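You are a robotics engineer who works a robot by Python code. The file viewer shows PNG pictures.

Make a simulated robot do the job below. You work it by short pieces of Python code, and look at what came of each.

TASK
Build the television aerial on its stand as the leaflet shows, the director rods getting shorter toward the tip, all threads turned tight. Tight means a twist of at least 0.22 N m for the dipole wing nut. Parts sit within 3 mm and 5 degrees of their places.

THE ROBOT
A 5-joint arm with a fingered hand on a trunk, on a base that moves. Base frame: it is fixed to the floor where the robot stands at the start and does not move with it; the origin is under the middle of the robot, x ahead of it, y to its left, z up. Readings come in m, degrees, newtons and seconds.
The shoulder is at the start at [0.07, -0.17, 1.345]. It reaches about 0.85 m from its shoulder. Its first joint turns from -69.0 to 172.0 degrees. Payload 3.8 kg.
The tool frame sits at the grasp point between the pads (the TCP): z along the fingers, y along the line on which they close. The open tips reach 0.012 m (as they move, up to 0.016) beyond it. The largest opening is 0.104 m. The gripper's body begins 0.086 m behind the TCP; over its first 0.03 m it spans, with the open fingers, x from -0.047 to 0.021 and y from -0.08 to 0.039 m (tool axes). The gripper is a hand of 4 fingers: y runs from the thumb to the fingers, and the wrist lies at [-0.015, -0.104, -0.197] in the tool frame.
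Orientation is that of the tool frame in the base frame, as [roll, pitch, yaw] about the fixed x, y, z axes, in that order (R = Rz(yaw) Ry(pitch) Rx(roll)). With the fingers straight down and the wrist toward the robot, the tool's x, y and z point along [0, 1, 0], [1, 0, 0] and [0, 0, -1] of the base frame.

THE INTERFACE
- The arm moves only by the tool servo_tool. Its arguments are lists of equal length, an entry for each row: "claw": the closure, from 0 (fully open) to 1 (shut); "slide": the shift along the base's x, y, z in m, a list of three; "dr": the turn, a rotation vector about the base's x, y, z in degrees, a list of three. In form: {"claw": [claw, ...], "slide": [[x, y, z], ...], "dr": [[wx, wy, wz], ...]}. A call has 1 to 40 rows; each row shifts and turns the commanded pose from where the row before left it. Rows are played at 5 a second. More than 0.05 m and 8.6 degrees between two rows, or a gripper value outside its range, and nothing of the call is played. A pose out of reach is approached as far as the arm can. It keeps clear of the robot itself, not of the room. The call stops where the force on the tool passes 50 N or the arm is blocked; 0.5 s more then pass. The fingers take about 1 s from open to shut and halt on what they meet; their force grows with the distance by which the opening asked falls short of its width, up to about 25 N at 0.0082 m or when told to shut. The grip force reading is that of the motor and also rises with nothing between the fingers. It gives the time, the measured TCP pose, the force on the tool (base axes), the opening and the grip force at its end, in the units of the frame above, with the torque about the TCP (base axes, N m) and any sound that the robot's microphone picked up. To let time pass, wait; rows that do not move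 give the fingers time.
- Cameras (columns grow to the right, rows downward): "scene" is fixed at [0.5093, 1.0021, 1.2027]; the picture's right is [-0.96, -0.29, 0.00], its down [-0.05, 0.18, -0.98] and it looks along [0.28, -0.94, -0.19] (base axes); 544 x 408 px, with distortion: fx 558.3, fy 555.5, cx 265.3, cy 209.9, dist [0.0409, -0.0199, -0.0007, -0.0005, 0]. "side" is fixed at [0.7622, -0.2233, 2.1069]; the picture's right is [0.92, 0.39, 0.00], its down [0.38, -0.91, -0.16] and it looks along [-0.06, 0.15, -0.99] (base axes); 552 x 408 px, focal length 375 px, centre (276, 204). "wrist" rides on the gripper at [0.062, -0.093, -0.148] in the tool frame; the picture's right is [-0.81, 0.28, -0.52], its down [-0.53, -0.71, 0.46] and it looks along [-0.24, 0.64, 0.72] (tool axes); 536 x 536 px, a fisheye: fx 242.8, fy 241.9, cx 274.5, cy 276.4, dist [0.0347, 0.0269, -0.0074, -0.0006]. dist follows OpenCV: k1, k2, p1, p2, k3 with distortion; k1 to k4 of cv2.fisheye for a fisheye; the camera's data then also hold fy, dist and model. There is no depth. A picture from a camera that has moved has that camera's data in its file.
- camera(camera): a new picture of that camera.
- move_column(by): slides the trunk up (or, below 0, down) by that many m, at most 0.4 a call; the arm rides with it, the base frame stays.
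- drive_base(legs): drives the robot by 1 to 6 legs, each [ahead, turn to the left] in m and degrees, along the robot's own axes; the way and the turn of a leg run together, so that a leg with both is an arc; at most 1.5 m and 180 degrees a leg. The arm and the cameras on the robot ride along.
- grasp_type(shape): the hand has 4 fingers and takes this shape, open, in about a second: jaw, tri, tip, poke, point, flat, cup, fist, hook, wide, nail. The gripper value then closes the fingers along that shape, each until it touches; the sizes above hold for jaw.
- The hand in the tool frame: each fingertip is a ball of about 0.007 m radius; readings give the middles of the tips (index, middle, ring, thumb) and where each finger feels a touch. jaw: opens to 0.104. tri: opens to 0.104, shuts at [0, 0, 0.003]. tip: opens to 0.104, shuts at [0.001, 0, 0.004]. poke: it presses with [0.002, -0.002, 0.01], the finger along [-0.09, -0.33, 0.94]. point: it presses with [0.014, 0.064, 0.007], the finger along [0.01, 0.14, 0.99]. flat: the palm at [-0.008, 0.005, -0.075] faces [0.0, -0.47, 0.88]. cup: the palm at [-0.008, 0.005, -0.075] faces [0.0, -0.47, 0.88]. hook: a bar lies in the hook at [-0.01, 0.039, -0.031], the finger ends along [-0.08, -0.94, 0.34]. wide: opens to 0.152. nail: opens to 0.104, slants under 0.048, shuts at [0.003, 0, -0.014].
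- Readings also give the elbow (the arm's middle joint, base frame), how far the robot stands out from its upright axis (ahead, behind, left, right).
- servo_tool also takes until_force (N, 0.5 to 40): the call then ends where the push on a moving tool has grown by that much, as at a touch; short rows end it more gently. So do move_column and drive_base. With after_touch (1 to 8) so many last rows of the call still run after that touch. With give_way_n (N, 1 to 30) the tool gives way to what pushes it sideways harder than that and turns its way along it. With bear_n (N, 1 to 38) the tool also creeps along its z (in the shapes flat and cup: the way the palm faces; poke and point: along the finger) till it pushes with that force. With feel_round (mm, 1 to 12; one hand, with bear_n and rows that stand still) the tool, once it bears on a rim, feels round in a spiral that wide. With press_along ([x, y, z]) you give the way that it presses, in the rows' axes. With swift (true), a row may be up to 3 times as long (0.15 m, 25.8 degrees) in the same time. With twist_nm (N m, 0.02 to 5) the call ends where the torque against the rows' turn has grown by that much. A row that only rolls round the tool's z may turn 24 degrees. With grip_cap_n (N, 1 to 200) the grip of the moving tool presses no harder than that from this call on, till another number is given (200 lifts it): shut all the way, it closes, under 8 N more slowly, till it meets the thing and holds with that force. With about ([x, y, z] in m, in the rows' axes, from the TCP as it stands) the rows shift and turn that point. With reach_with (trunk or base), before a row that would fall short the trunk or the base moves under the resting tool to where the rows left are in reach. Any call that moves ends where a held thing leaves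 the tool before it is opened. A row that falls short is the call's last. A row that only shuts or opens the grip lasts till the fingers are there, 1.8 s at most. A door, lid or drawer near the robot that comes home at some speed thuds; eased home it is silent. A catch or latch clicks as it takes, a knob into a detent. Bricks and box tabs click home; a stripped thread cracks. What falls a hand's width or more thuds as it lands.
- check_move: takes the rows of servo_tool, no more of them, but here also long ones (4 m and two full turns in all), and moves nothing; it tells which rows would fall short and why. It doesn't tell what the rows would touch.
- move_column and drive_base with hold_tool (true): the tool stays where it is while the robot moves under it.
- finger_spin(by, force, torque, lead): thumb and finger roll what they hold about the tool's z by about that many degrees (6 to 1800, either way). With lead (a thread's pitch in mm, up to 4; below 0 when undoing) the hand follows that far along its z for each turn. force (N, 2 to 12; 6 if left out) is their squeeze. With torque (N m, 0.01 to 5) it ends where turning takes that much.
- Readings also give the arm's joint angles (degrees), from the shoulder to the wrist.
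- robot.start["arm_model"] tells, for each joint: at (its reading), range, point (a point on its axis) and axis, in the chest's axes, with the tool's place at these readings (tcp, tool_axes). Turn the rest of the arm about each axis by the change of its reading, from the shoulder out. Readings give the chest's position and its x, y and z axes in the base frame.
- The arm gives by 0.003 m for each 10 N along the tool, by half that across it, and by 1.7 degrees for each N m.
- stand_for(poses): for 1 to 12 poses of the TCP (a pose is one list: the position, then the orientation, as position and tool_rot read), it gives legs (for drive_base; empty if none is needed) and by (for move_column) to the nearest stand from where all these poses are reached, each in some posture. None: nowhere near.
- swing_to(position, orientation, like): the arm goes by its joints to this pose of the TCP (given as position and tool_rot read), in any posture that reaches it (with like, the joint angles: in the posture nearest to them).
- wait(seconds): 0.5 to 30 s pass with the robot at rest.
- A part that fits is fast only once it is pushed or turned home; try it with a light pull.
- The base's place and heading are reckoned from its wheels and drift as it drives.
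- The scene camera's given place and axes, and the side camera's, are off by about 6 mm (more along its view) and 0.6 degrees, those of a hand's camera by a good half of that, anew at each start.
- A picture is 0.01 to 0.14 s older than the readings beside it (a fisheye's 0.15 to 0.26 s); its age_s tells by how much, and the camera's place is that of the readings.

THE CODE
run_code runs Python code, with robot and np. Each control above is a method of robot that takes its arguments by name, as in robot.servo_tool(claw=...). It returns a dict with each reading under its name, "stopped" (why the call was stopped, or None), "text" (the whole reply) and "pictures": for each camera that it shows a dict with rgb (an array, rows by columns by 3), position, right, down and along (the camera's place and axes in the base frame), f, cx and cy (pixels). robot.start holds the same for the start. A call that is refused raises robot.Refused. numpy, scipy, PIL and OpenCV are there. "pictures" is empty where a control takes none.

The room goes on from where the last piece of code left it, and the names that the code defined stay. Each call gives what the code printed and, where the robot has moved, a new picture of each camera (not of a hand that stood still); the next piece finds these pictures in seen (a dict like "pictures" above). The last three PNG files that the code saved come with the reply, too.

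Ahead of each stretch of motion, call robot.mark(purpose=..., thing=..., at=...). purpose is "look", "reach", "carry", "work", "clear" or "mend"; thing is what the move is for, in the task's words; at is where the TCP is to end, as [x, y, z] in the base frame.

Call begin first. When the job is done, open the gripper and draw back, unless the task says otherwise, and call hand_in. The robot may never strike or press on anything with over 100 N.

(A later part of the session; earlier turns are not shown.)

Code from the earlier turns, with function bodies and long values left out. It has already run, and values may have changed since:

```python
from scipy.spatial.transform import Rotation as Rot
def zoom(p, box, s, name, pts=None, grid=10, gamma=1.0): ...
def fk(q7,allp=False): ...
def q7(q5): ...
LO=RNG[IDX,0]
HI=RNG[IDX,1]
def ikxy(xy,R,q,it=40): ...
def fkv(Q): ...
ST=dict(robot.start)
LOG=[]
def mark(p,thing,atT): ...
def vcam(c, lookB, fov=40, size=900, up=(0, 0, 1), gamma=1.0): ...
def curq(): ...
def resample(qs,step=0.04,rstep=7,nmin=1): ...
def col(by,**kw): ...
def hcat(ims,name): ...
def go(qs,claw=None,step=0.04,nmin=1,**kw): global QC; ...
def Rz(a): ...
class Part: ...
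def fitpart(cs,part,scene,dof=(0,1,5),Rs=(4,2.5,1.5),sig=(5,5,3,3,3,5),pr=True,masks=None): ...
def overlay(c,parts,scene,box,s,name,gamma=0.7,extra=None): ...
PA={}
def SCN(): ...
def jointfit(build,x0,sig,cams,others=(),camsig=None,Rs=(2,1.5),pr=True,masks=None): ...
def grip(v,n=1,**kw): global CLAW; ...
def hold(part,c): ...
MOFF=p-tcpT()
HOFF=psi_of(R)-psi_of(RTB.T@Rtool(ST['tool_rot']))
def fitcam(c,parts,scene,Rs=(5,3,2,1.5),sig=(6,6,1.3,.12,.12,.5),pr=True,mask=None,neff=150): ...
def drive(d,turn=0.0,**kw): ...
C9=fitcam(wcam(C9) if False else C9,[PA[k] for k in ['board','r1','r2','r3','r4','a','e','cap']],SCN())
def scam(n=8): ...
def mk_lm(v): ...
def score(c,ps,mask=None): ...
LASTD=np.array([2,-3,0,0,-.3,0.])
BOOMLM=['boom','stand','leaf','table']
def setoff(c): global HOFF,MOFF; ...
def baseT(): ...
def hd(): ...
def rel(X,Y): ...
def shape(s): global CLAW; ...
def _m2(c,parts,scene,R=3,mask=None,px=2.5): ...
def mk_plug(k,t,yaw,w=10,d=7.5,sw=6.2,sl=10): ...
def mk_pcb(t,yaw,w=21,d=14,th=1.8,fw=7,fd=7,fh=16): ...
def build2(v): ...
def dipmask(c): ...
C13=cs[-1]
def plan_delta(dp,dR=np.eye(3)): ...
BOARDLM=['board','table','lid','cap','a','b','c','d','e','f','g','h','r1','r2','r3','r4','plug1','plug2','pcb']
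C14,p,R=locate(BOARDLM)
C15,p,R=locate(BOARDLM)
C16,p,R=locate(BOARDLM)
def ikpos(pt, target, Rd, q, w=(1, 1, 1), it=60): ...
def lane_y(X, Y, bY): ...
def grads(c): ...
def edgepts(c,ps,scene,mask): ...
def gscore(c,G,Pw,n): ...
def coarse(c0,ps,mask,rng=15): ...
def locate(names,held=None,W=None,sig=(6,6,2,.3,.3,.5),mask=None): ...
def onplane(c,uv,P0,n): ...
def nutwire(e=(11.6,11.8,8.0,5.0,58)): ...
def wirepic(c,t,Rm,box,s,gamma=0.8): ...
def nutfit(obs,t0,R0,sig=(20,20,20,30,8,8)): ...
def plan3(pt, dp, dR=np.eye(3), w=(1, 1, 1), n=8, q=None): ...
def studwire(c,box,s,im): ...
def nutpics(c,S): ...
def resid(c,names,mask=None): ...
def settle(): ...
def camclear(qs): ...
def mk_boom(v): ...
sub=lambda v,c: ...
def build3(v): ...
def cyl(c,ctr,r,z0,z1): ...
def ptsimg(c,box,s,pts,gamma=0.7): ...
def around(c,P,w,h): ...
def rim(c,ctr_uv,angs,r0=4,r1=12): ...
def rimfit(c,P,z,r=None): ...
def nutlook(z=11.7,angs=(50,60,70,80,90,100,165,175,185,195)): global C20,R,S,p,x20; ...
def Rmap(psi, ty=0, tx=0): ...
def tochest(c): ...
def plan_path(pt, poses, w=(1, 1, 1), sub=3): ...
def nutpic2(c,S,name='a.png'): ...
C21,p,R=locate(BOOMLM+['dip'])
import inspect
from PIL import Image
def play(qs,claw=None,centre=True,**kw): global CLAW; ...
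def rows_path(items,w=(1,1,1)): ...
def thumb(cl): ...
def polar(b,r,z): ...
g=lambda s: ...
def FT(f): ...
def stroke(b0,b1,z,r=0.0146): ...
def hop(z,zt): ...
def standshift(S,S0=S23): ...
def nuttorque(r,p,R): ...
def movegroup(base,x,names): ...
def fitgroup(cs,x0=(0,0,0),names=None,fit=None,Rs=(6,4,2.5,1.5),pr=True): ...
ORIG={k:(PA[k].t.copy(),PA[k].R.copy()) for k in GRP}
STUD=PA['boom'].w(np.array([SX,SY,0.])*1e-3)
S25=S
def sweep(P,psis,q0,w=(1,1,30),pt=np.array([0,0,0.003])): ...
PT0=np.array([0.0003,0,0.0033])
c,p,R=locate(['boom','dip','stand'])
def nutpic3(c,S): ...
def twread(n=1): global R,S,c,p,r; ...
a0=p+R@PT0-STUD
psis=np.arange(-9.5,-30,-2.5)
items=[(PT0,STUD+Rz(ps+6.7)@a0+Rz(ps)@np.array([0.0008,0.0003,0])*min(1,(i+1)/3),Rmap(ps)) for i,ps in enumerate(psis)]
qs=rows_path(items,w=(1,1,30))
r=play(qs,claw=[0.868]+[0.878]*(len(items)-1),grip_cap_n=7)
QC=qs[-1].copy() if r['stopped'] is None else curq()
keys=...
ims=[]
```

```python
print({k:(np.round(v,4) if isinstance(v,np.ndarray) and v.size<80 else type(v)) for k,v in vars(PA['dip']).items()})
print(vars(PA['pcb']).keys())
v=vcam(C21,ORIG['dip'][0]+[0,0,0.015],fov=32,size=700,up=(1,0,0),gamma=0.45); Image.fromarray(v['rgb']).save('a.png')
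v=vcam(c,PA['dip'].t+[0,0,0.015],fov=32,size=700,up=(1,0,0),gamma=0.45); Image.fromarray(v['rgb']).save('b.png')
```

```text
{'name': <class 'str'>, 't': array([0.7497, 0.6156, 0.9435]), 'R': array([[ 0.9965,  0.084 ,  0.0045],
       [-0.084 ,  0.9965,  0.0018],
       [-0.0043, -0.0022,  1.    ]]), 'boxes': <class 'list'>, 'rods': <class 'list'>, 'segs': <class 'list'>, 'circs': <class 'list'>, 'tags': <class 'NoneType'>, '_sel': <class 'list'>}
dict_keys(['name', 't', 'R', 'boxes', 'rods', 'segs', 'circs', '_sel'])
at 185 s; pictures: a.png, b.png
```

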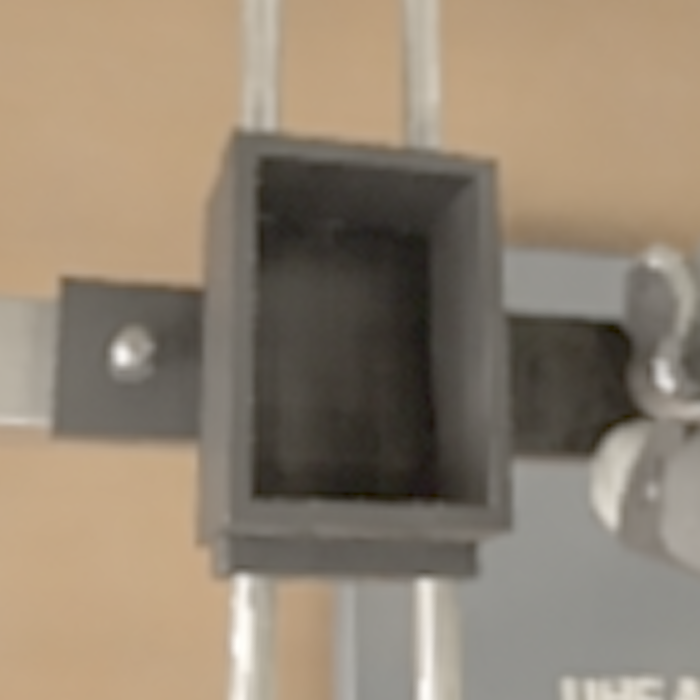

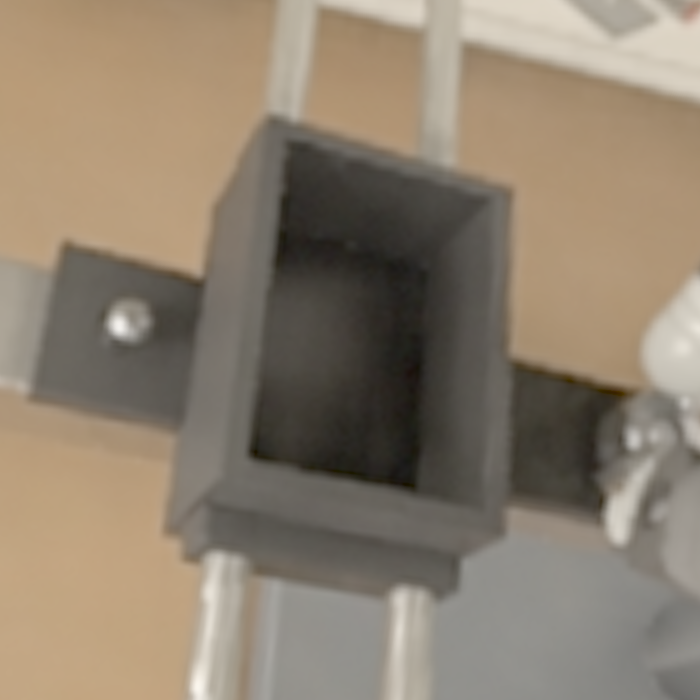

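```python
print(PA['dip'].boxes,PA['dip'].segs,PA['pcb'].boxes,PA['lid'].boxes,PA['cap'].boxes)
def bp(x): return [Part('pcb',[x['x'],x['y'],835.8+x['z']] if False else np.array([x['x'],x['y'],835.8+x['z']]),x['yaw'],boxes=[(-x['w'],x['w'],-x['d'],x['d'],0,x['th']),(-x['fw'],x['fw'],-x['fd'],x['fd'],x['th'],x['fh'])])]
t=bp(dict(x=734.6,y=18.2,z=0,yaw=62.3,w=21.5,d=14.5,th=1.8,fw=6,fd=5.5,fh=18))[0]; print(t.info())
```

```text
[array([-0.0252,  0.0252, -0.0179,  0.0179,  0.    ,  0.0253]), array([-0.0107,  0.0107, -0.061 ,  0.0375,  0.    ,  0.0047]), array([-0.0293,  0.0293, -0.0166,  0.0166,  0.0059,  0.0174])] [array([-0.022 , -0.0149,  0.0253,  0.022 , -0.0149,  0.0253]), array([ 0.022 , -0.0149,  0.0253,  0.022 ,  0.0149,  0.0253]), array([ 0.022 ,  0.0149,  0.0253, -0.022 ,  0.0149,  0.0253]), array([-0.022 ,  0.0149,  0.0253, -0.022 , -0.0149,  0.0253])] [array([-0.0216,  0.0216, -0.0145,  0.0145,  0.    ,  0.0018]), array([-0.006 ,  0.006 , -0.0056,  0.0056,  0.0018,  0.0183])] [array([-0.0279,  0.0279, -0.0212,  0.0212,  0.    ,  0.0116])] [array([-0.0108,  0.0108, -0.0108,  0.0108,  0.    ,  0.0161])]
pcb t=[734.6  18.2 835.8] rpy=[ 0.   0.  62.3]
at 185 s; pictures: none, as the robot has not moved
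```

```python
cams=[C9,C13,C14,C15,C16]
x0=dict(x=734.6,y=18.2,z=0,yaw=62.3,w=21.3,d=14.3,th=1.8,fw=6,fd=5.6,fh=18)
try:
    out,cc2=jointfit(bp,x0,{'*':1.5,'z':0.3,'th':0.5},cams,others=[PA[k] for k in ('cap','plug1')],camsig=[np.array([0.5,0.5,0.5,0.05,0.05,0.05])]*5)
    pb=bp(out)[0]
    hcat([overlay(k,[pb],[pb],around(k,pb.t+[0,0,0.006],70,70),7,None) for k in (cc2[1],cc2[2],cc2[3])],'a.png')
except Exception as e:
    import traceback; traceback.print_exc()
```

```text
{'x': 734.39, 'y': 18.18, 'z': 0.03, 'yaw': 62.68, 'w': 21.6, 'd': 14.48, 'th': 2.09, 'fw': 5.97, 'fd': 5.85, 'fh': 17.93} n 591 med 0.18
[[ 0.27  0.17  0.16  0.01 -0.01  0.  ]
 [-0.07  0.01 -0.05  0.    0.   -0.  ]
 [-0.02 -0.05 -0.1  -0.    0.   -0.  ]
 [-0.08 -0.18  0.08 -0.   -0.   -0.  ]
 [ 0.04  0.05 -0.2   0.    0.   -0.  ]]
at 185 s; pictures: a.png
```

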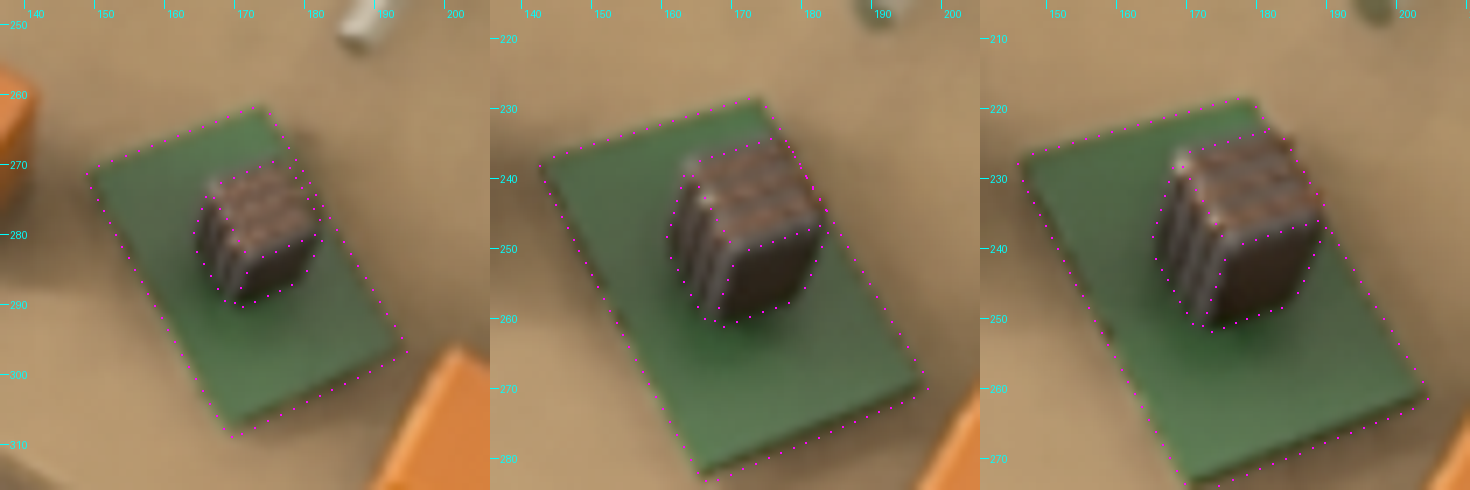

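```python
PA['pcb']=Part('pcb',np.array([734.4,18.2,835.8]),62.7,boxes=[(-21.3,21.3,-14.3,14.3,0,2),(-6,6,-5.9,5.9,2,18)])
print(BOARDLM,BOOMLM)
fP,fR=tochest(c); a0=p+R@PT0-STUD
items=[(PT0,STUD+np.array(v)*1e-3,Rmap(ps)) for v,ps in (((2,2,14.5),-22),((1,0.5,16),-12),((0.5,0,24),-7),((0,0,33),-4),((0,0,38),2))]
qs1=rows_path(items,w=(1,1,30))
A_=fP(STUD+[0,0,0.038]); B_=np.array([0.30,-0.505,A_[2]]); q=qs1[-1]; qs2=[]
for t in np.linspace(0,1,9)[1:]:
    q,e=ikpos(PT0,A_+(B_-A_)*t,fR(Rmap(2+(62.7-2)*t)),q,(1,1,30)); qs2.append(q); print(np.round(q),np.round(e,1))
rs=np.vstack([qs1,resample(np.vstack([qs1[-1:],qs2]),rstep=8)[1:]]); print(len(rs),A_)
```

```text
['board', 'table', 'lid', 'cap', 'a', 'b', 'c', 'd', 'e', 'f', 'g', 'h', 'r1', 'r2', 'r3', 'r4', 'plug1', 'plug2', 'pcb'] ['boom', 'stand', 'leaf', 'table']
orientation gives: max [8.1 0.3 0. ] last [-8.1 -0.2  0. ]
[-27.  50. 108. -83. 104.] [-8.2  0.   0. ]
[-32.  54. 109. -75. 104.] [-8.1  0.4 -0. ]
[-37.  59. 110. -67. 105.] [-7.6  1.2 -0. ]
[-43.  64. 109. -58. 108.] [-6.3  2.  -0. ]
[-48.  71. 108. -49. 111.] [-4.1  2.3 -0. ]
[-53.  78. 107. -41. 113.] [-1.5  1.4 -0. ]
[-57.  83. 106. -36. 111.] [ 0.7 -1.   0. ]
[-58.  86. 105. -33. 106.] [ 2.4 -4.1  0. ]
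16 [ 0.3048 -0.5138 -0.4821]
at 185 s; pictures: none, as the robot has not moved
```

```python
q=qs1[-1]; qs2=[]
for t in np.linspace(0,1,7)[1:]:
    q,e=ikpos(PT0,A_+(B_-A_)*t,fR(Rmap(2+(40-2)*t)),q,(1,1,30)); qs2.append(q)
rs=np.vstack([qs1,resample(np.vstack([qs1[-1:],qs2]),rstep=8)[1:]])
mark('clear','dipole wing nut',STUD+[-0.008,-0.005,0.041]-MOFF)
r=play(rs,claw=np.r_[0.84,0.80,[0.78]*(len(rs)-3)],grip_cap_n=7); QC=rs[-1].copy() if r['stopped'] is None else curq(); print(curq()-QC)
S27=scam(12); standshift(S27,S25); zoom(S27,(85,265,185,325),10,'a.png',gamma=0.7)
mark('reach','balun board',PA['pcb'].t+[0,0.03,0.09]-MOFF)
drive(-0.252-baseT()[1])
col(-0.055)
settle()
BL=list(BOARDLM)
c,p,R=locate(BL)
fitpart([c],PA['pcb'],SCN())
overlay(c,[PA[k] for k in BL],SCN(),(60,120,420,500),3,'b.png')
```

```text
Traceback (most recent call last):
  File "code124", line 6, in <module>
    r=play(rs,claw=np.r_[0.84,0.80,[0.78]*(len(rs)-3)],grip_cap_n=7); QC=rs[-1].copy() if r['stopped'] is None else curq(); print(curq()-QC)
  File "code88", line 24, in play
    r=upd(robot.servo_tool(**a,**kw)); CLAW=float(cl[-1])
          ~~~~~~~~~~~~~~~~^^^^^^^^^^
Refused: row 2 steps farther than a row can; nothing moved
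at 185 s; pictures: scene, wrist, side
```

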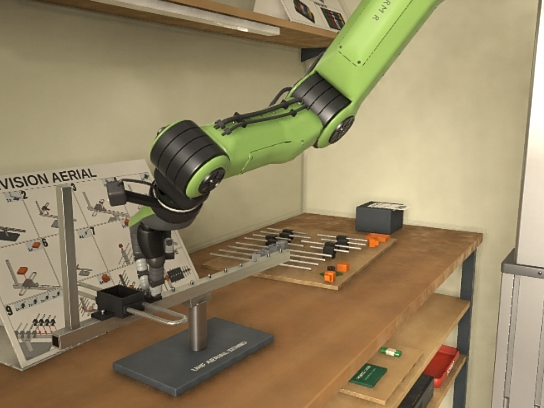

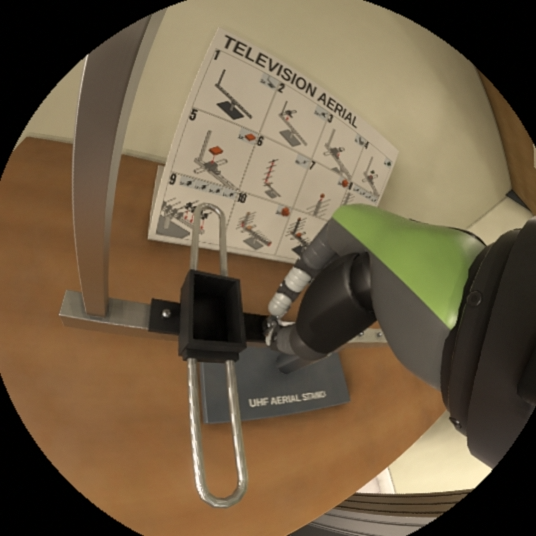

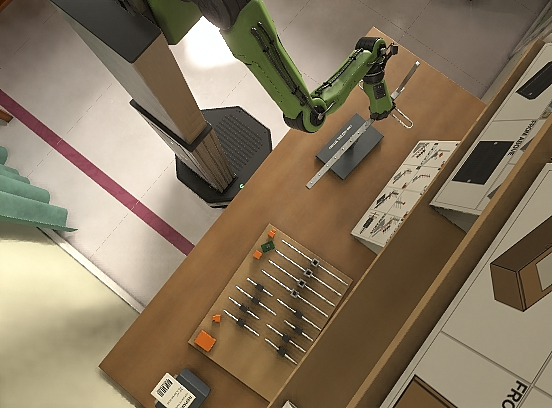

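```python
items=[(PT0,STUD+np.array(v)*1e-3,Rmap(ps)) for v,ps in (((2,2,14.5),-22.5),((1,0.5,16),-15),((0.5,0,24),-9),((0,0,33),-4),((0,0,38),2))]
qs1=rows_path(items,w=(1,1,30))
rs=np.vstack([qs1,resample(np.vstack([qs1[-1:],qs2]),rstep=8)[1:]])
mark('clear','dipole wing nut',STUD+[-0.008,-0.005,0.041]-MOFF)
r=play(rs,claw=np.r_[0.84,0.80,[0.78]*(len(rs)-3)],grip_cap_n=7); QC=rs[-1].copy() if r['stopped'] is None else curq(); print(curq()-QC)
S27=scam(12); standshift(S27,S25); zoom(S27,(85,265,185,325),10,'a.png',gamma=0.7)
assert r['stopped'] is None
mark('reach','balun board',PA['pcb'].t+[0,0.03,0.09]-MOFF)
drive(-0.252-baseT()[1])
col(-0.055)
settle()
BL=list(BOARDLM)
c,p,R=locate(BL)
fitpart([c],PA['pcb'],SCN())
overlay(c,[PA[k] for k in BL],SCN(),(60,120,420,500),3,'b.png')
```

```text
orientation gives: max [8.1 0.4 0. ] last [-8.1 -0.2  0. ]
t 187.8 stop: None | T [0.7321 0.5646 0.9811] rot [176.3, -2.6, 115.3] F [-0.7, -0.4, 0.3] tq [0.03, 0.01, 0.0] gap 0.0229 gf 0.1
[ 0.1836 -0.3375 -0.1164 -0.2984  0.0274]
shift px (post top, stand plate, boom tip, box) [[-0.04, -0.01], [0.0, 0.02], [-0.03, 0.01], [-0.08, -0.06]]
t 190.9 stop: None | T [0.734  0.0467 0.9795] rot [176.3, -2.6, 115.4] F [0.2, -0.7, -0.3] tq [-0.01, 0.0, 0.01] gap 0.0229 gf 0.1
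base T [ 0.2341 -0.2614  1.4603] heading 90.95
t 192.2 stop: None | T [0.7339 0.0451 0.9254] rot [176.1, -2.7, 115.5] F [-0.1, 0.3, -1.0] tq [0.01, 0.0, 0.01] gap 0.0229 gf 0.0
score 0.47 d [ 4.08 -1.43 -0.7  -0.1  -0.56 -1.07] TCP map [734.3  46.8 931.2] psi 39.32 tilt [1.79 4.32]
fit [ 0.55 -0.    0.22] pcb t=[734.9  18.2 835.8] rpy=[ 0.    0.   62.92] n 46 / 46 med 0.10 in 0.96
at 193 s; pictures: scene, wrist, side, a.png, b.png
```

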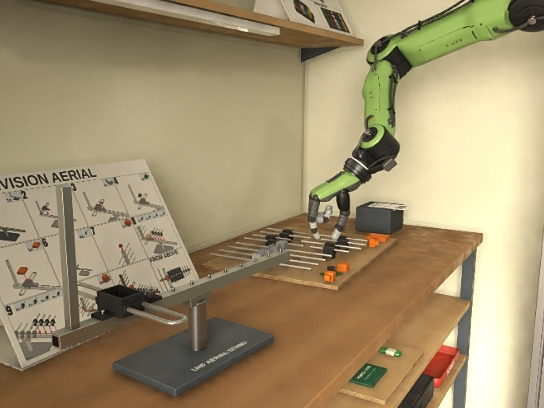

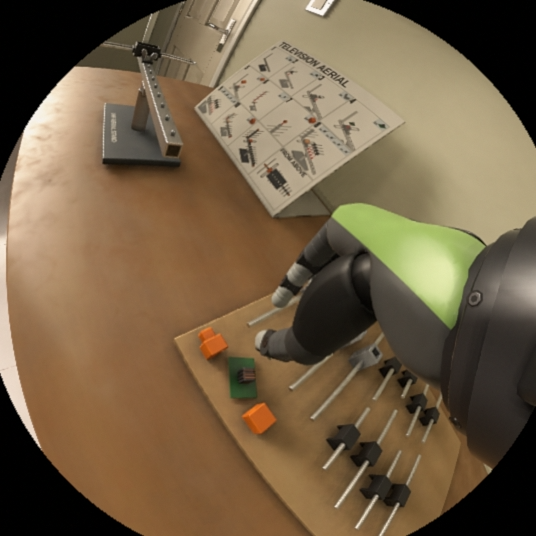

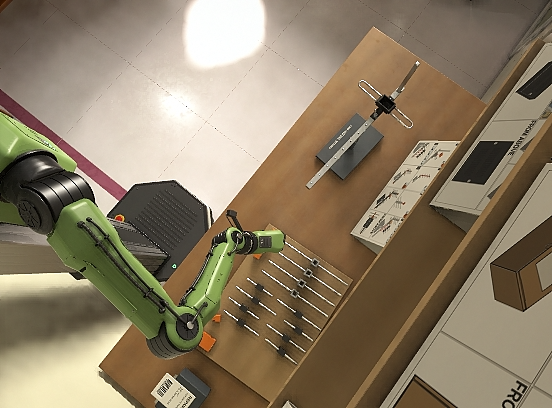

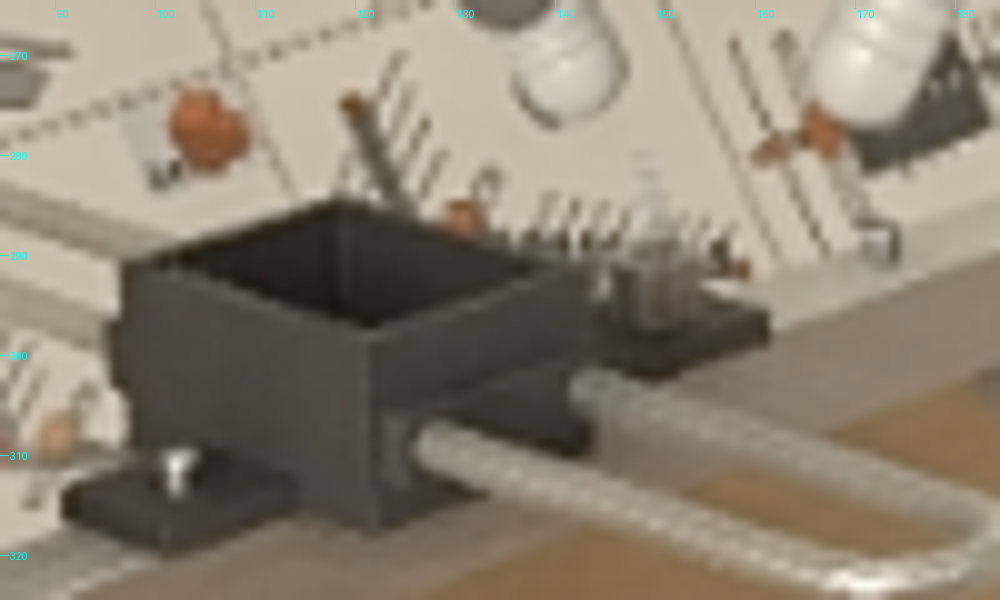

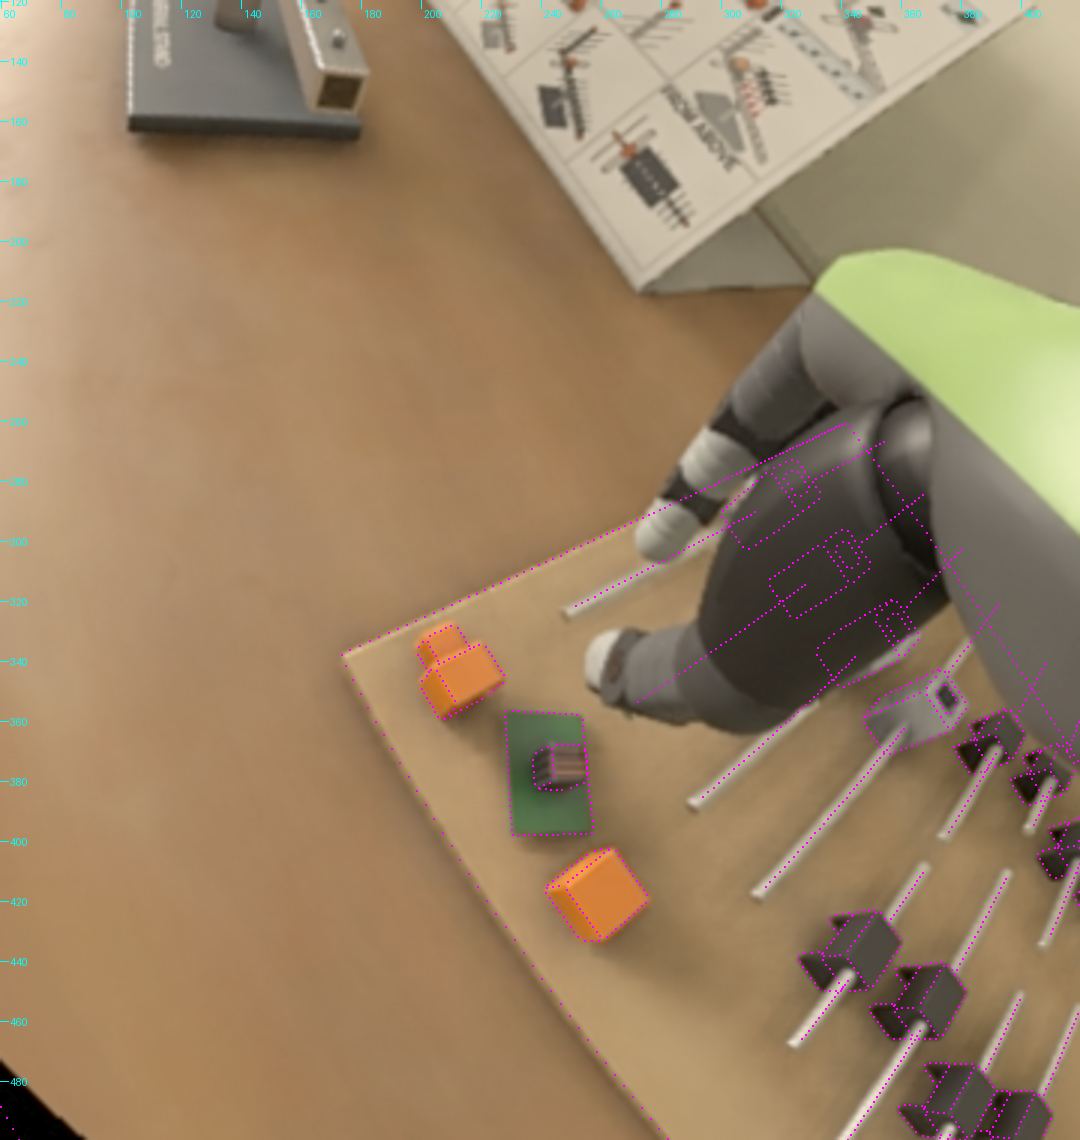

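```python
def line(pt,P,Rm,w=(1,1,30),n=10,q=None,via=None):
    q=QC.copy() if q is None else q; pt=np.array(pt,float); p0,R0=fk(q7(q)); A=p0+R0@pt; B=fP(P); rvv=Rot.from_matrix(fR(Rm)@R0.T).as_rotvec(); qs=[q]; E=[]
    for t in np.linspace(0,1,n+1)[1:]:
        X=A+(B-A)*t if via is None else (1-t)**2*A+2*t*(1-t)*fP(via)+t*t*B
        q,e=ikpos(pt,X,Rot.from_rotvec(rvv*t).as_matrix()@R0,q,w); qs.append(q); E.append(e)
        if (q<LO+1).any() or (q>HI-1).any(): raise RuntimeError('limit %s'%q)
    print('gives max',np.round(np.abs(E).max(0),1),'last',np.round(e,1),'q',np.round(q)); return np.array(qs)
def look(names,held=None,**kw):
    global c,p,R,fP,fR
    settle(); c,p,R=locate(names,held=held,**kw); fP,fR=tochest(c)
def lastread(): 
    l=LOG[-1]; print('F',np.round(FT(l.get('mean force',l['contact_force'])),1),'tips',l['fingertips'],'touch',l.get('touch'),'gap',l['finger_gap'],'gf',l['gripper_force'],[x for x in l['text'].split('\n') if 'sound' in x.lower() or 'hear' in x.lower()])
fP,fR=tochest(c); G=PA['pcb'].w(np.array([0,0,0.013]))
for h in (0.05,0.04,0.03): qs=line(PT0,G+[0,0,h],Rmap(62.9))
```

```text
gives max [2.7 1.4 0. ] last [ 2.7 -1.   0. ] q [-55.  75. 100. -26.  96.]
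gives max [1.6 0.8 0. ] last [ 1.  -0.2  0. ] q [-52.  69.  98. -24.  91.]
gives max [1.1 0.5 0. ] last [-0.3  0.  -0. ] q [-49.  65.  96. -23.  86.]
at 193 s; pictures: none, as the robot has not moved
```

```python
mark('reach','balun board',G-MOFF)
r=go(qs,claw=0.78)
look(BL); fitpart([c],PA['pcb'],SCN()); G=PA['pcb'].w(np.array([0,0,0.013]))
print('err',np.round((p+R@PT0-G)*1000,1),'tool',np.round(R.T@(p+R@PT0-G)*1000,1))
overlay(c,[PA[k] for k in ('pcb','cap','plug1')],SCN(),around(c,G,160,160),6,'b.png')
```

```text
centred by [ 0.3  0.7 -0.6]
t 194.4 stop: None | T [0.7352 0.0167 0.8759] rot [180.0, -0.6, 138.7] F [-0.1, -0.5, -0.5] tq [-0.01, 0.0, 0.01] gap 0.0229 gf 0.0
joints off plan [ 0.6234 -0.9384 -0.1554 -0.4364 -0.498 ]
score 0.49 d [ 4.62  0.89 -1.74  0.03 -0.31 -0.86] TCP map [735.2  17.8 880.8] psi 62.74 tilt [-0.17  0.14]
fit [-0.33  0.03 -0.17] pcb t=[734.6  18.2 835.8] rpy=[ 0.    0.   62.75] n 141 / 149 med 0.26 in 0.78
err [ 0.3 -0.3 28.7] tool [ -0.3  -0.1 -28.7]
at 195 s; pictures: scene, wrist, side, b.png
```

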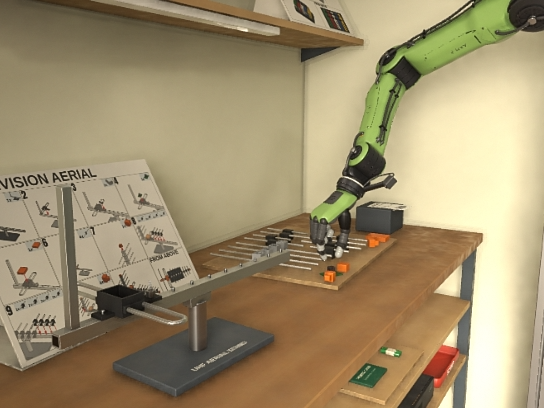

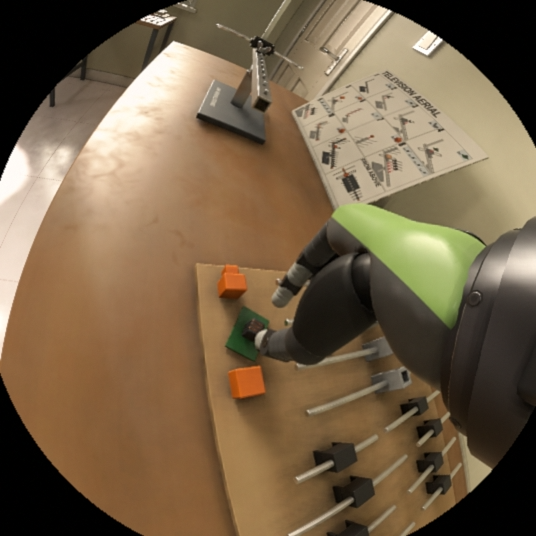

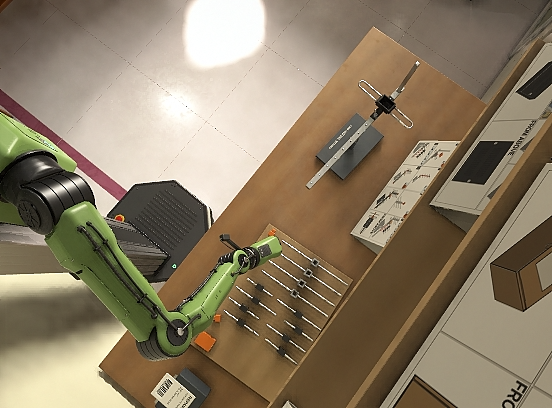

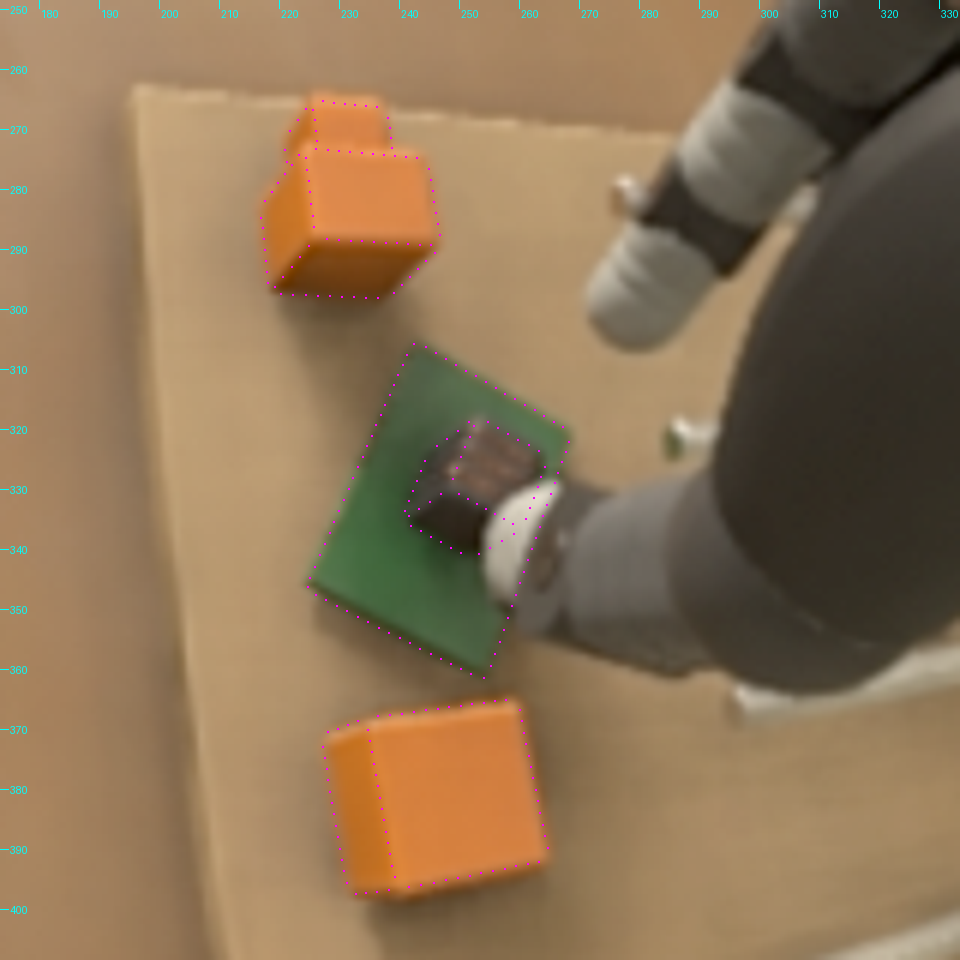

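```python
r=col(-0.0298,until_force=3)
assert r['stopped'] is None
grip(0.95,2,grip_cap_n=5)
mark('carry','balun board',G+[0,0,0.03]-MOFF)
col(0.03)
PCB0=PA['pcb'].t.copy()
settle(); lastread()
BL.remove('pcb')
PA['pcb'].t=PCB0+[0,0,0.03]
c,p,R=locate(BL); fP,fR=tochest(c)
fitpart([c],PA['pcb'],SCN(),dof=(0,1,2,3,4,5),sig=(2,2,1,3,3,5)); hold(PA['pcb'],c)
overlay(c,[PA[k] for k in ('pcb',)],SCN(),around(c,p,110,110),8,'b.png')
```

```text
t 197.2 stop: None | T [0.7355 0.017  0.8455] rot [180.0, -0.7, 138.6] F [0.0, -0.7, -0.1] tq [-0.03, -0.01, 0.0] gap 0.0229 gf 0.1
t 198.5 stop: None | T [0.7357 0.0166 0.8456] rot [180.0, -0.7, 138.6] F [0.4, 0.4, 0.8] tq [-0.02, 0.03, 0.01] gap 0.0076 gf 5.6
tips [[0.0015, 0.0095, 0.0038], [-0.0086, -0.0036, -0.0506], [-0.0253, -0.0073, -0.0586], [0.0006, -0.0145, 0.0031]] touch [[0.0013, 0.006, 0.0039], None, None, [-0.0008, -0.0082, 0.003]]
t 199.6 stop: None | T [0.7356 0.0168 0.875 ] rot [-179.9, -0.7, 138.6] F [-0.5, 0.5, 0.7] tq [0.01, 0.01, -0.02] gap 0.0066 gf 5.1
F [-0.1  0.   0.2] tips [[0.0002, 0.0117, 0.0043], [-0.0098, -0.0021, -0.0568], [-0.0255, -0.0059, -0.0629], [0.0006, -0.0145, 0.0031]] touch [[0.0009, 0.006, 0.0043], None, None, [0.0008, -0.0075, 0.0027]] gap 0.0066 gf 5.3 []
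score 0.47 d [ 4.02  0.14 -1.18  0.02 -0.37 -0.95] TCP map [734.7  18.  881. ] psi 62.69 tilt [-0.19  0.  ]
fit [ 1.58 -0.24 -3.93  1.94  1.21  2.25] pcb t=[736.2  18.  861.9] rpy=[ 1.94 -1.2  64.98] n 141 / 162 med 0.21 in 0.78
in hand [-1.4  0.7 19.1] [ 1.77 -1.28 92.29]
at 200 s; pictures: scene, wrist, side, b.png
```

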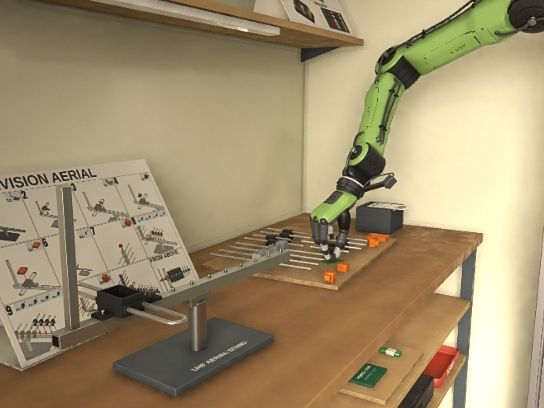

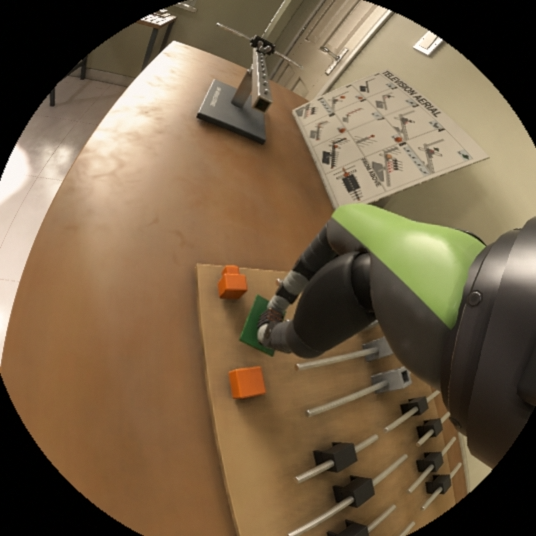

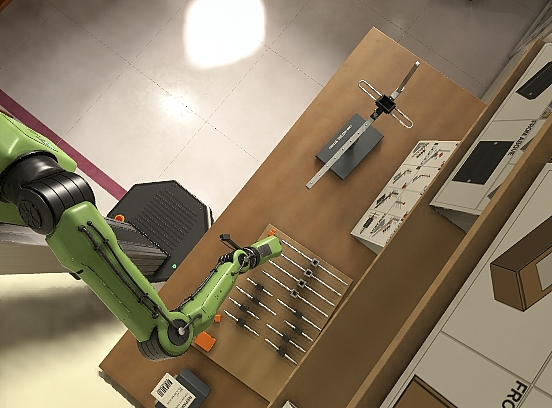

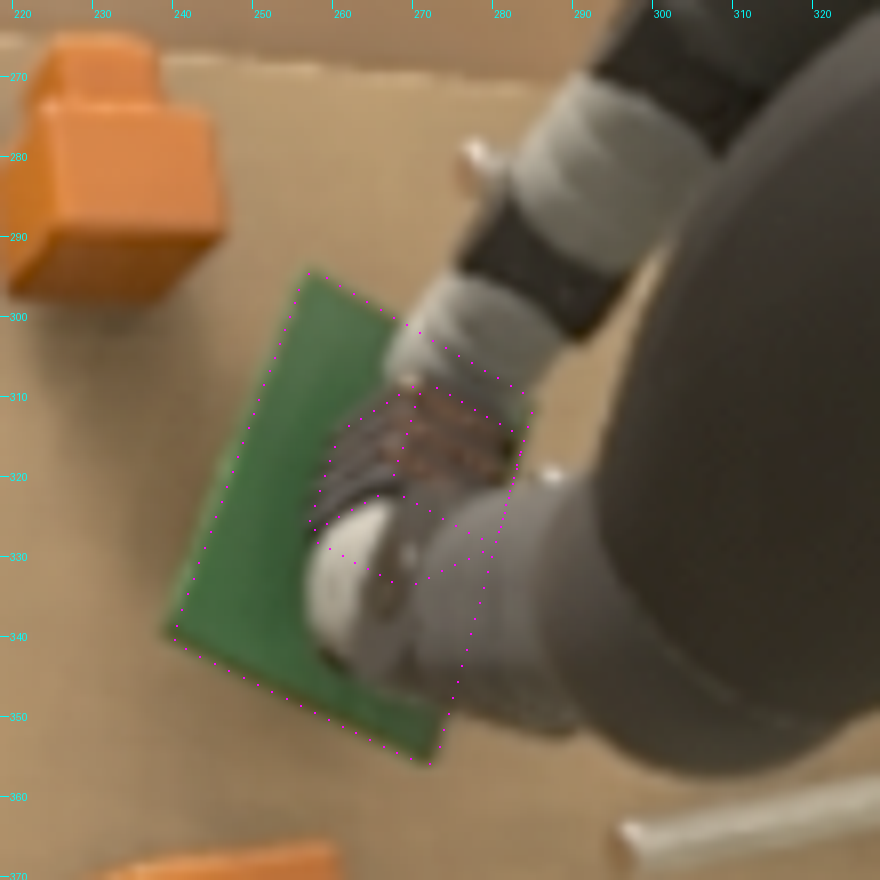

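```python
def posture(X,Y,psi,x_rel,q0=None,Rm=None):
    # zero-lean arm posture that will put the TCP over map point (X,Y) once the base has driven there; gives joints, z_rel, drive distance
    bY=Y-MOFF[1]-x_rel
    for i in range(3): bY+=lane_y(X-MOFF[0],Y-MOFF[1],bY)[0]-x_rel
    xy=lane_y(X-MOFF[0],Y-MOFF[1],bY); Rr=Rz(-hd())@(Rmap(psi) if Rm is None else Rm)
    q=QC.copy() if q0 is None else np.array(q0,float)
    q,z=ikxy(xy,Rr,q,it=80); return q,z,bY-baseT()[1],xy
def jline(qb,n=30): return np.array([QC+(qb-QC)*t for t in np.linspace(0,1,n+1)])
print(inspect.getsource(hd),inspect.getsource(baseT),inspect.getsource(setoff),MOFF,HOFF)
BOXC=PA['dip'].w(np.array([0,0,0.0253])); print(BOXC,PA['dip'].yaw())
for x in (0.38,0.40,0.42,0.44,0.46): q,z,d,xy=posture(BOXC[0],BOXC[1],-7,x,q0=[0,37,85,-88,92]); print(x,np.round(q),round(z,3),round(d,3),np.round(xy,3))
```

```text
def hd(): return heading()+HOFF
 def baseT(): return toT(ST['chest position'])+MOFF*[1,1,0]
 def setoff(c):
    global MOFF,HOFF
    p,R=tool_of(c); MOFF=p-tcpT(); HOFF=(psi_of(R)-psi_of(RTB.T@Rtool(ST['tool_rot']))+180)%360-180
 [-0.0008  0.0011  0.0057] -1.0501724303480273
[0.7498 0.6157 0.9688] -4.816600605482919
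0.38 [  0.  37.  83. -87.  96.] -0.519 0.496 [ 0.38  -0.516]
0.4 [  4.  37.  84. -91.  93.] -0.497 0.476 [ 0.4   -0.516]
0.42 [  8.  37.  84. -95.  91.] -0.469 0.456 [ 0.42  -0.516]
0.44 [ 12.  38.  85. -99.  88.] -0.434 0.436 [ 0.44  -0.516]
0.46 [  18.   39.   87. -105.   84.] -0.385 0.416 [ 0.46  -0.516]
at 200 s; pictures: none, as the robot has not moved
```

```python
def posture(X,Y,psi,x_rel,q0=None,Rm=None):
    bY=Y-x_rel
    for i in range(3): bY+=lane_y(X,Y,bY)[0]-x_rel
    xy=lane_y(X,Y,bY); Rr=Rz(-hd())@(Rmap(psi) if Rm is None else Rm)
    q=QC.copy() if q0 is None else np.array(q0,float)
    q,z=ikxy(xy,Rr,q,it=80); return q,z,bY-baseT()[1],xy
HOFF=-0.6
q,z,d,xy=posture(BOXC[0],BOXC[1],-7,0.415,q0=[0,37,85,-88,92]); qs=jline(q); zz=fkv(qs)[0][:,2]; print(np.round(zz,3),d)
up=1.0-MOFF[2]-z-ST['chest position'][2]; print(up,ST['trunk travel left (down, up)'])
mark('carry','balun board',BOXC+[0,0,0.03]-MOFF)
col(min(up,ST['trunk travel left (down, up)'][1]-0.002))
go(qs)
drive(d*0.98)
BM=['boom','dip','stand','leaf']
LASTD[:]=[7,-5,-2,-0.2,-0.1,-0.4]
look(BM,held='pcb'); lastread(); S=scam(16)
overlay(c,[PA[k] for k in ('pcb','dip')],SCN(),around(c,p,130,130),7,'b.png')
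overlay(S,[PA[k] for k in ('pcb','dip')],SCN(),(85,245,165,325),11,'a.png')
```

```text
[-0.528 -0.527 -0.525 -0.524 -0.522 -0.521 -0.519 -0.517 -0.516 -0.514
 -0.513 -0.512 -0.51  -0.509 -0.508 -0.507 -0.506 -0.505 -0.504 -0.503
 -0.501 -0.5   -0.499 -0.498 -0.496 -0.494 -0.492 -0.49  -0.488 -0.485
 -0.482] 0.45850939338264834
0.0716809361148476 [-0.858, 0.082]
t 201.5 stop: None | T [0.7354 0.0147 0.9477] rot [-180.0, -0.7, 138.7] F [0.2, 0.8, 0.1] tq [0.02, 0.01, 0.0] gap 0.0066 gf 4.5
t 204.6 stop: None | T [0.7481 0.1611 0.995 ] rot [-179.9, 0.1, 68.0] F [0.3, -0.1, 1.2] tq [0.0, 0.02, 0.01] gap 0.0066 gf 5.1
t 207.4 stop: None | T [0.7424 0.6077 0.9948] rot [-180.0, 0.0, 67.9] F [1.0, -0.3, -0.1] tq [0.01, 0.0, -0.02] gap 0.0068 gf 5.5
base T [0.2259 0.1846 1.4775] heading 90.86
score 0.36 d [ 16.27 -10.31  -0.74  -0.1   -0.59  -0.59] TCP map [ 755.7  601.9 1000. ] psi -7.53 tilt [ 0.44 -0.26]
F [ 0.1 -0.1 -0.1] tips [[0.0007, 0.0097, 0.0053], [-0.0098, -0.0021, -0.0568], [-0.0253, -0.0055, -0.0642], [0.0006, -0.0145, 0.0031]] touch [[0.0013, 0.0056, 0.0036], None, None, [-0.0001, -0.0073, 0.0031]] gap 0.0068 gf 4.8 []
at 208 s; pictures: scene, wrist, side, b.png, a.png
```

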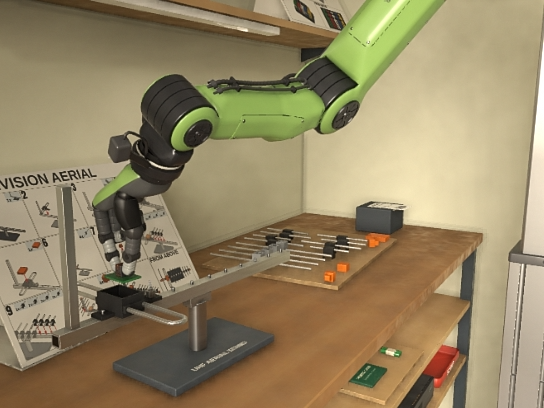

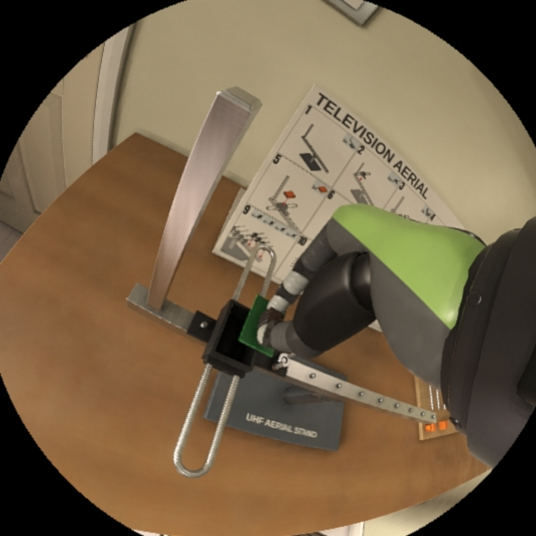

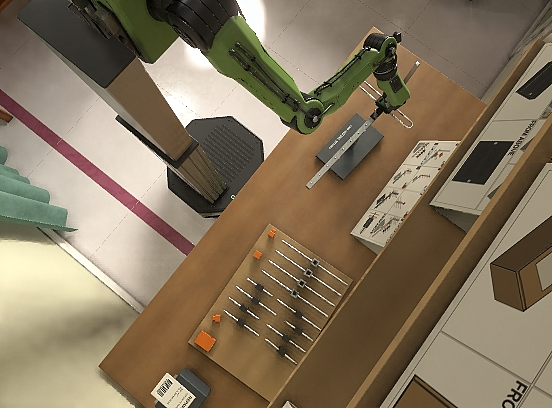

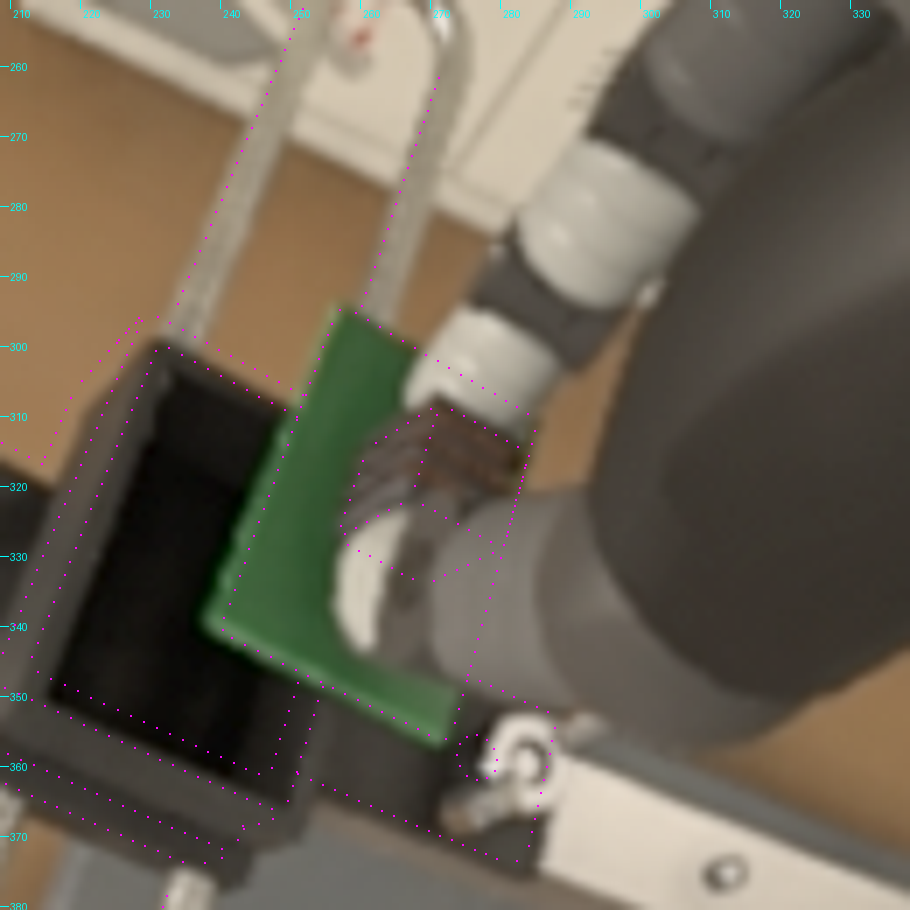

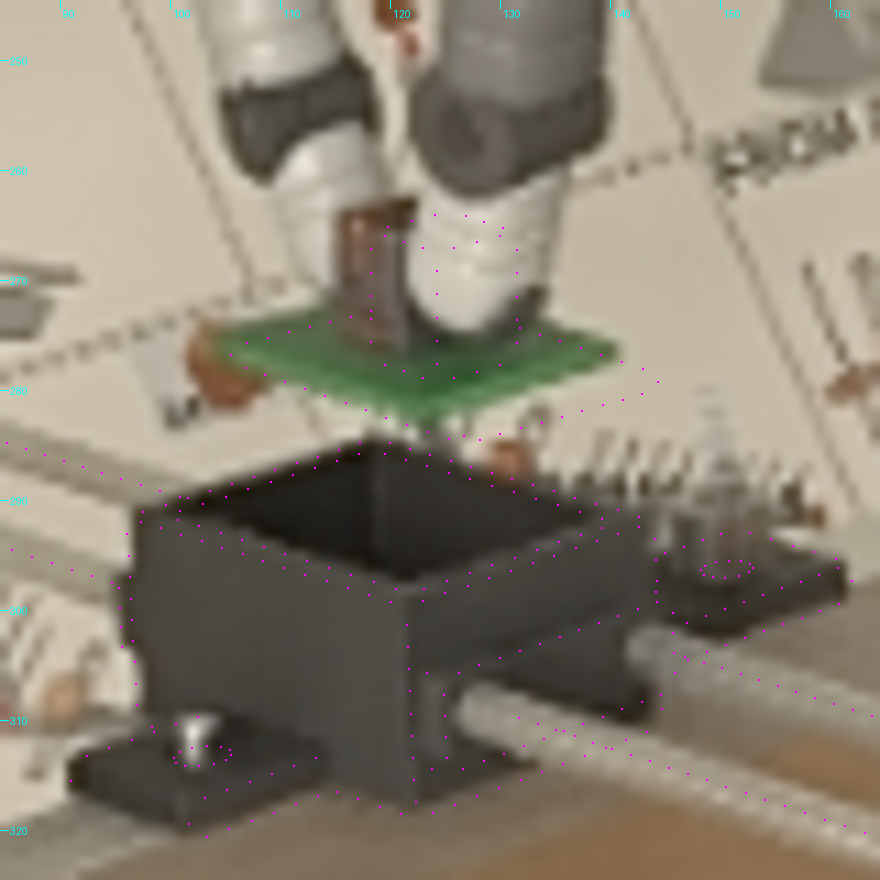

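```python
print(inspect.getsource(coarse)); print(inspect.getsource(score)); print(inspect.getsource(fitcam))
LASTD[:]=[19,-9,-2,-0.2,-0.3,-0.5]
c,p,R=locate(BM,held='pcb'); fP,fR=tochest(c)
overlay(c,[PA[k] for k in ('pcb','dip')],SCN(),around(c,p,130,130),7,'b.png')
```

```text
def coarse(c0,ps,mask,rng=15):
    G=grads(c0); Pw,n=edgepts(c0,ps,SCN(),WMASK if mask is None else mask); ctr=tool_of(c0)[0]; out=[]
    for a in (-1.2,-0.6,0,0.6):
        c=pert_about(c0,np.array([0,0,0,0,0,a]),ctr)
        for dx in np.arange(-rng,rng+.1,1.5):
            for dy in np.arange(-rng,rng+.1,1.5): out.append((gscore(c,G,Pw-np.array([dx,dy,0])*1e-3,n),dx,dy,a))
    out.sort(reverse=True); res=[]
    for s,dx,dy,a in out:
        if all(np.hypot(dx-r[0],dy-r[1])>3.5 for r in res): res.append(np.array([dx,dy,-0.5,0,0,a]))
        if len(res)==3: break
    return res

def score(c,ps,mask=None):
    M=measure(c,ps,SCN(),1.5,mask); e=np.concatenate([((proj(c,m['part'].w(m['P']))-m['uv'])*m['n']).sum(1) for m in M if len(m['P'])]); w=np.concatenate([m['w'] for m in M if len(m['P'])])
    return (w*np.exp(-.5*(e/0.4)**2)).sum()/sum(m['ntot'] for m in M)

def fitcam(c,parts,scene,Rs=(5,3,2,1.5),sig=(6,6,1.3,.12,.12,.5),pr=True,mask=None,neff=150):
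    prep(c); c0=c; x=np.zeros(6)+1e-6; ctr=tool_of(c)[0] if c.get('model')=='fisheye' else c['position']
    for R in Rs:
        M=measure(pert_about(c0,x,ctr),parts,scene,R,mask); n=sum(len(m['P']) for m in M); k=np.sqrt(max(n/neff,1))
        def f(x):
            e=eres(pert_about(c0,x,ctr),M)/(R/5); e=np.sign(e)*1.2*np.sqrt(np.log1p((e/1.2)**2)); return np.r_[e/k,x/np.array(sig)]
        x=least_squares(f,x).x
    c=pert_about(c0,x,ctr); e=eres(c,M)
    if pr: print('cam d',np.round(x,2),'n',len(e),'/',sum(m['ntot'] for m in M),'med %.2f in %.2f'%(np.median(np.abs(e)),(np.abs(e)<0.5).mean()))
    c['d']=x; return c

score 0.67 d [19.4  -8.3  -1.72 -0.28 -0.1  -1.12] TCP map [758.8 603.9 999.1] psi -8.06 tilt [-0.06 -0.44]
at 208 s; pictures: b.png
```

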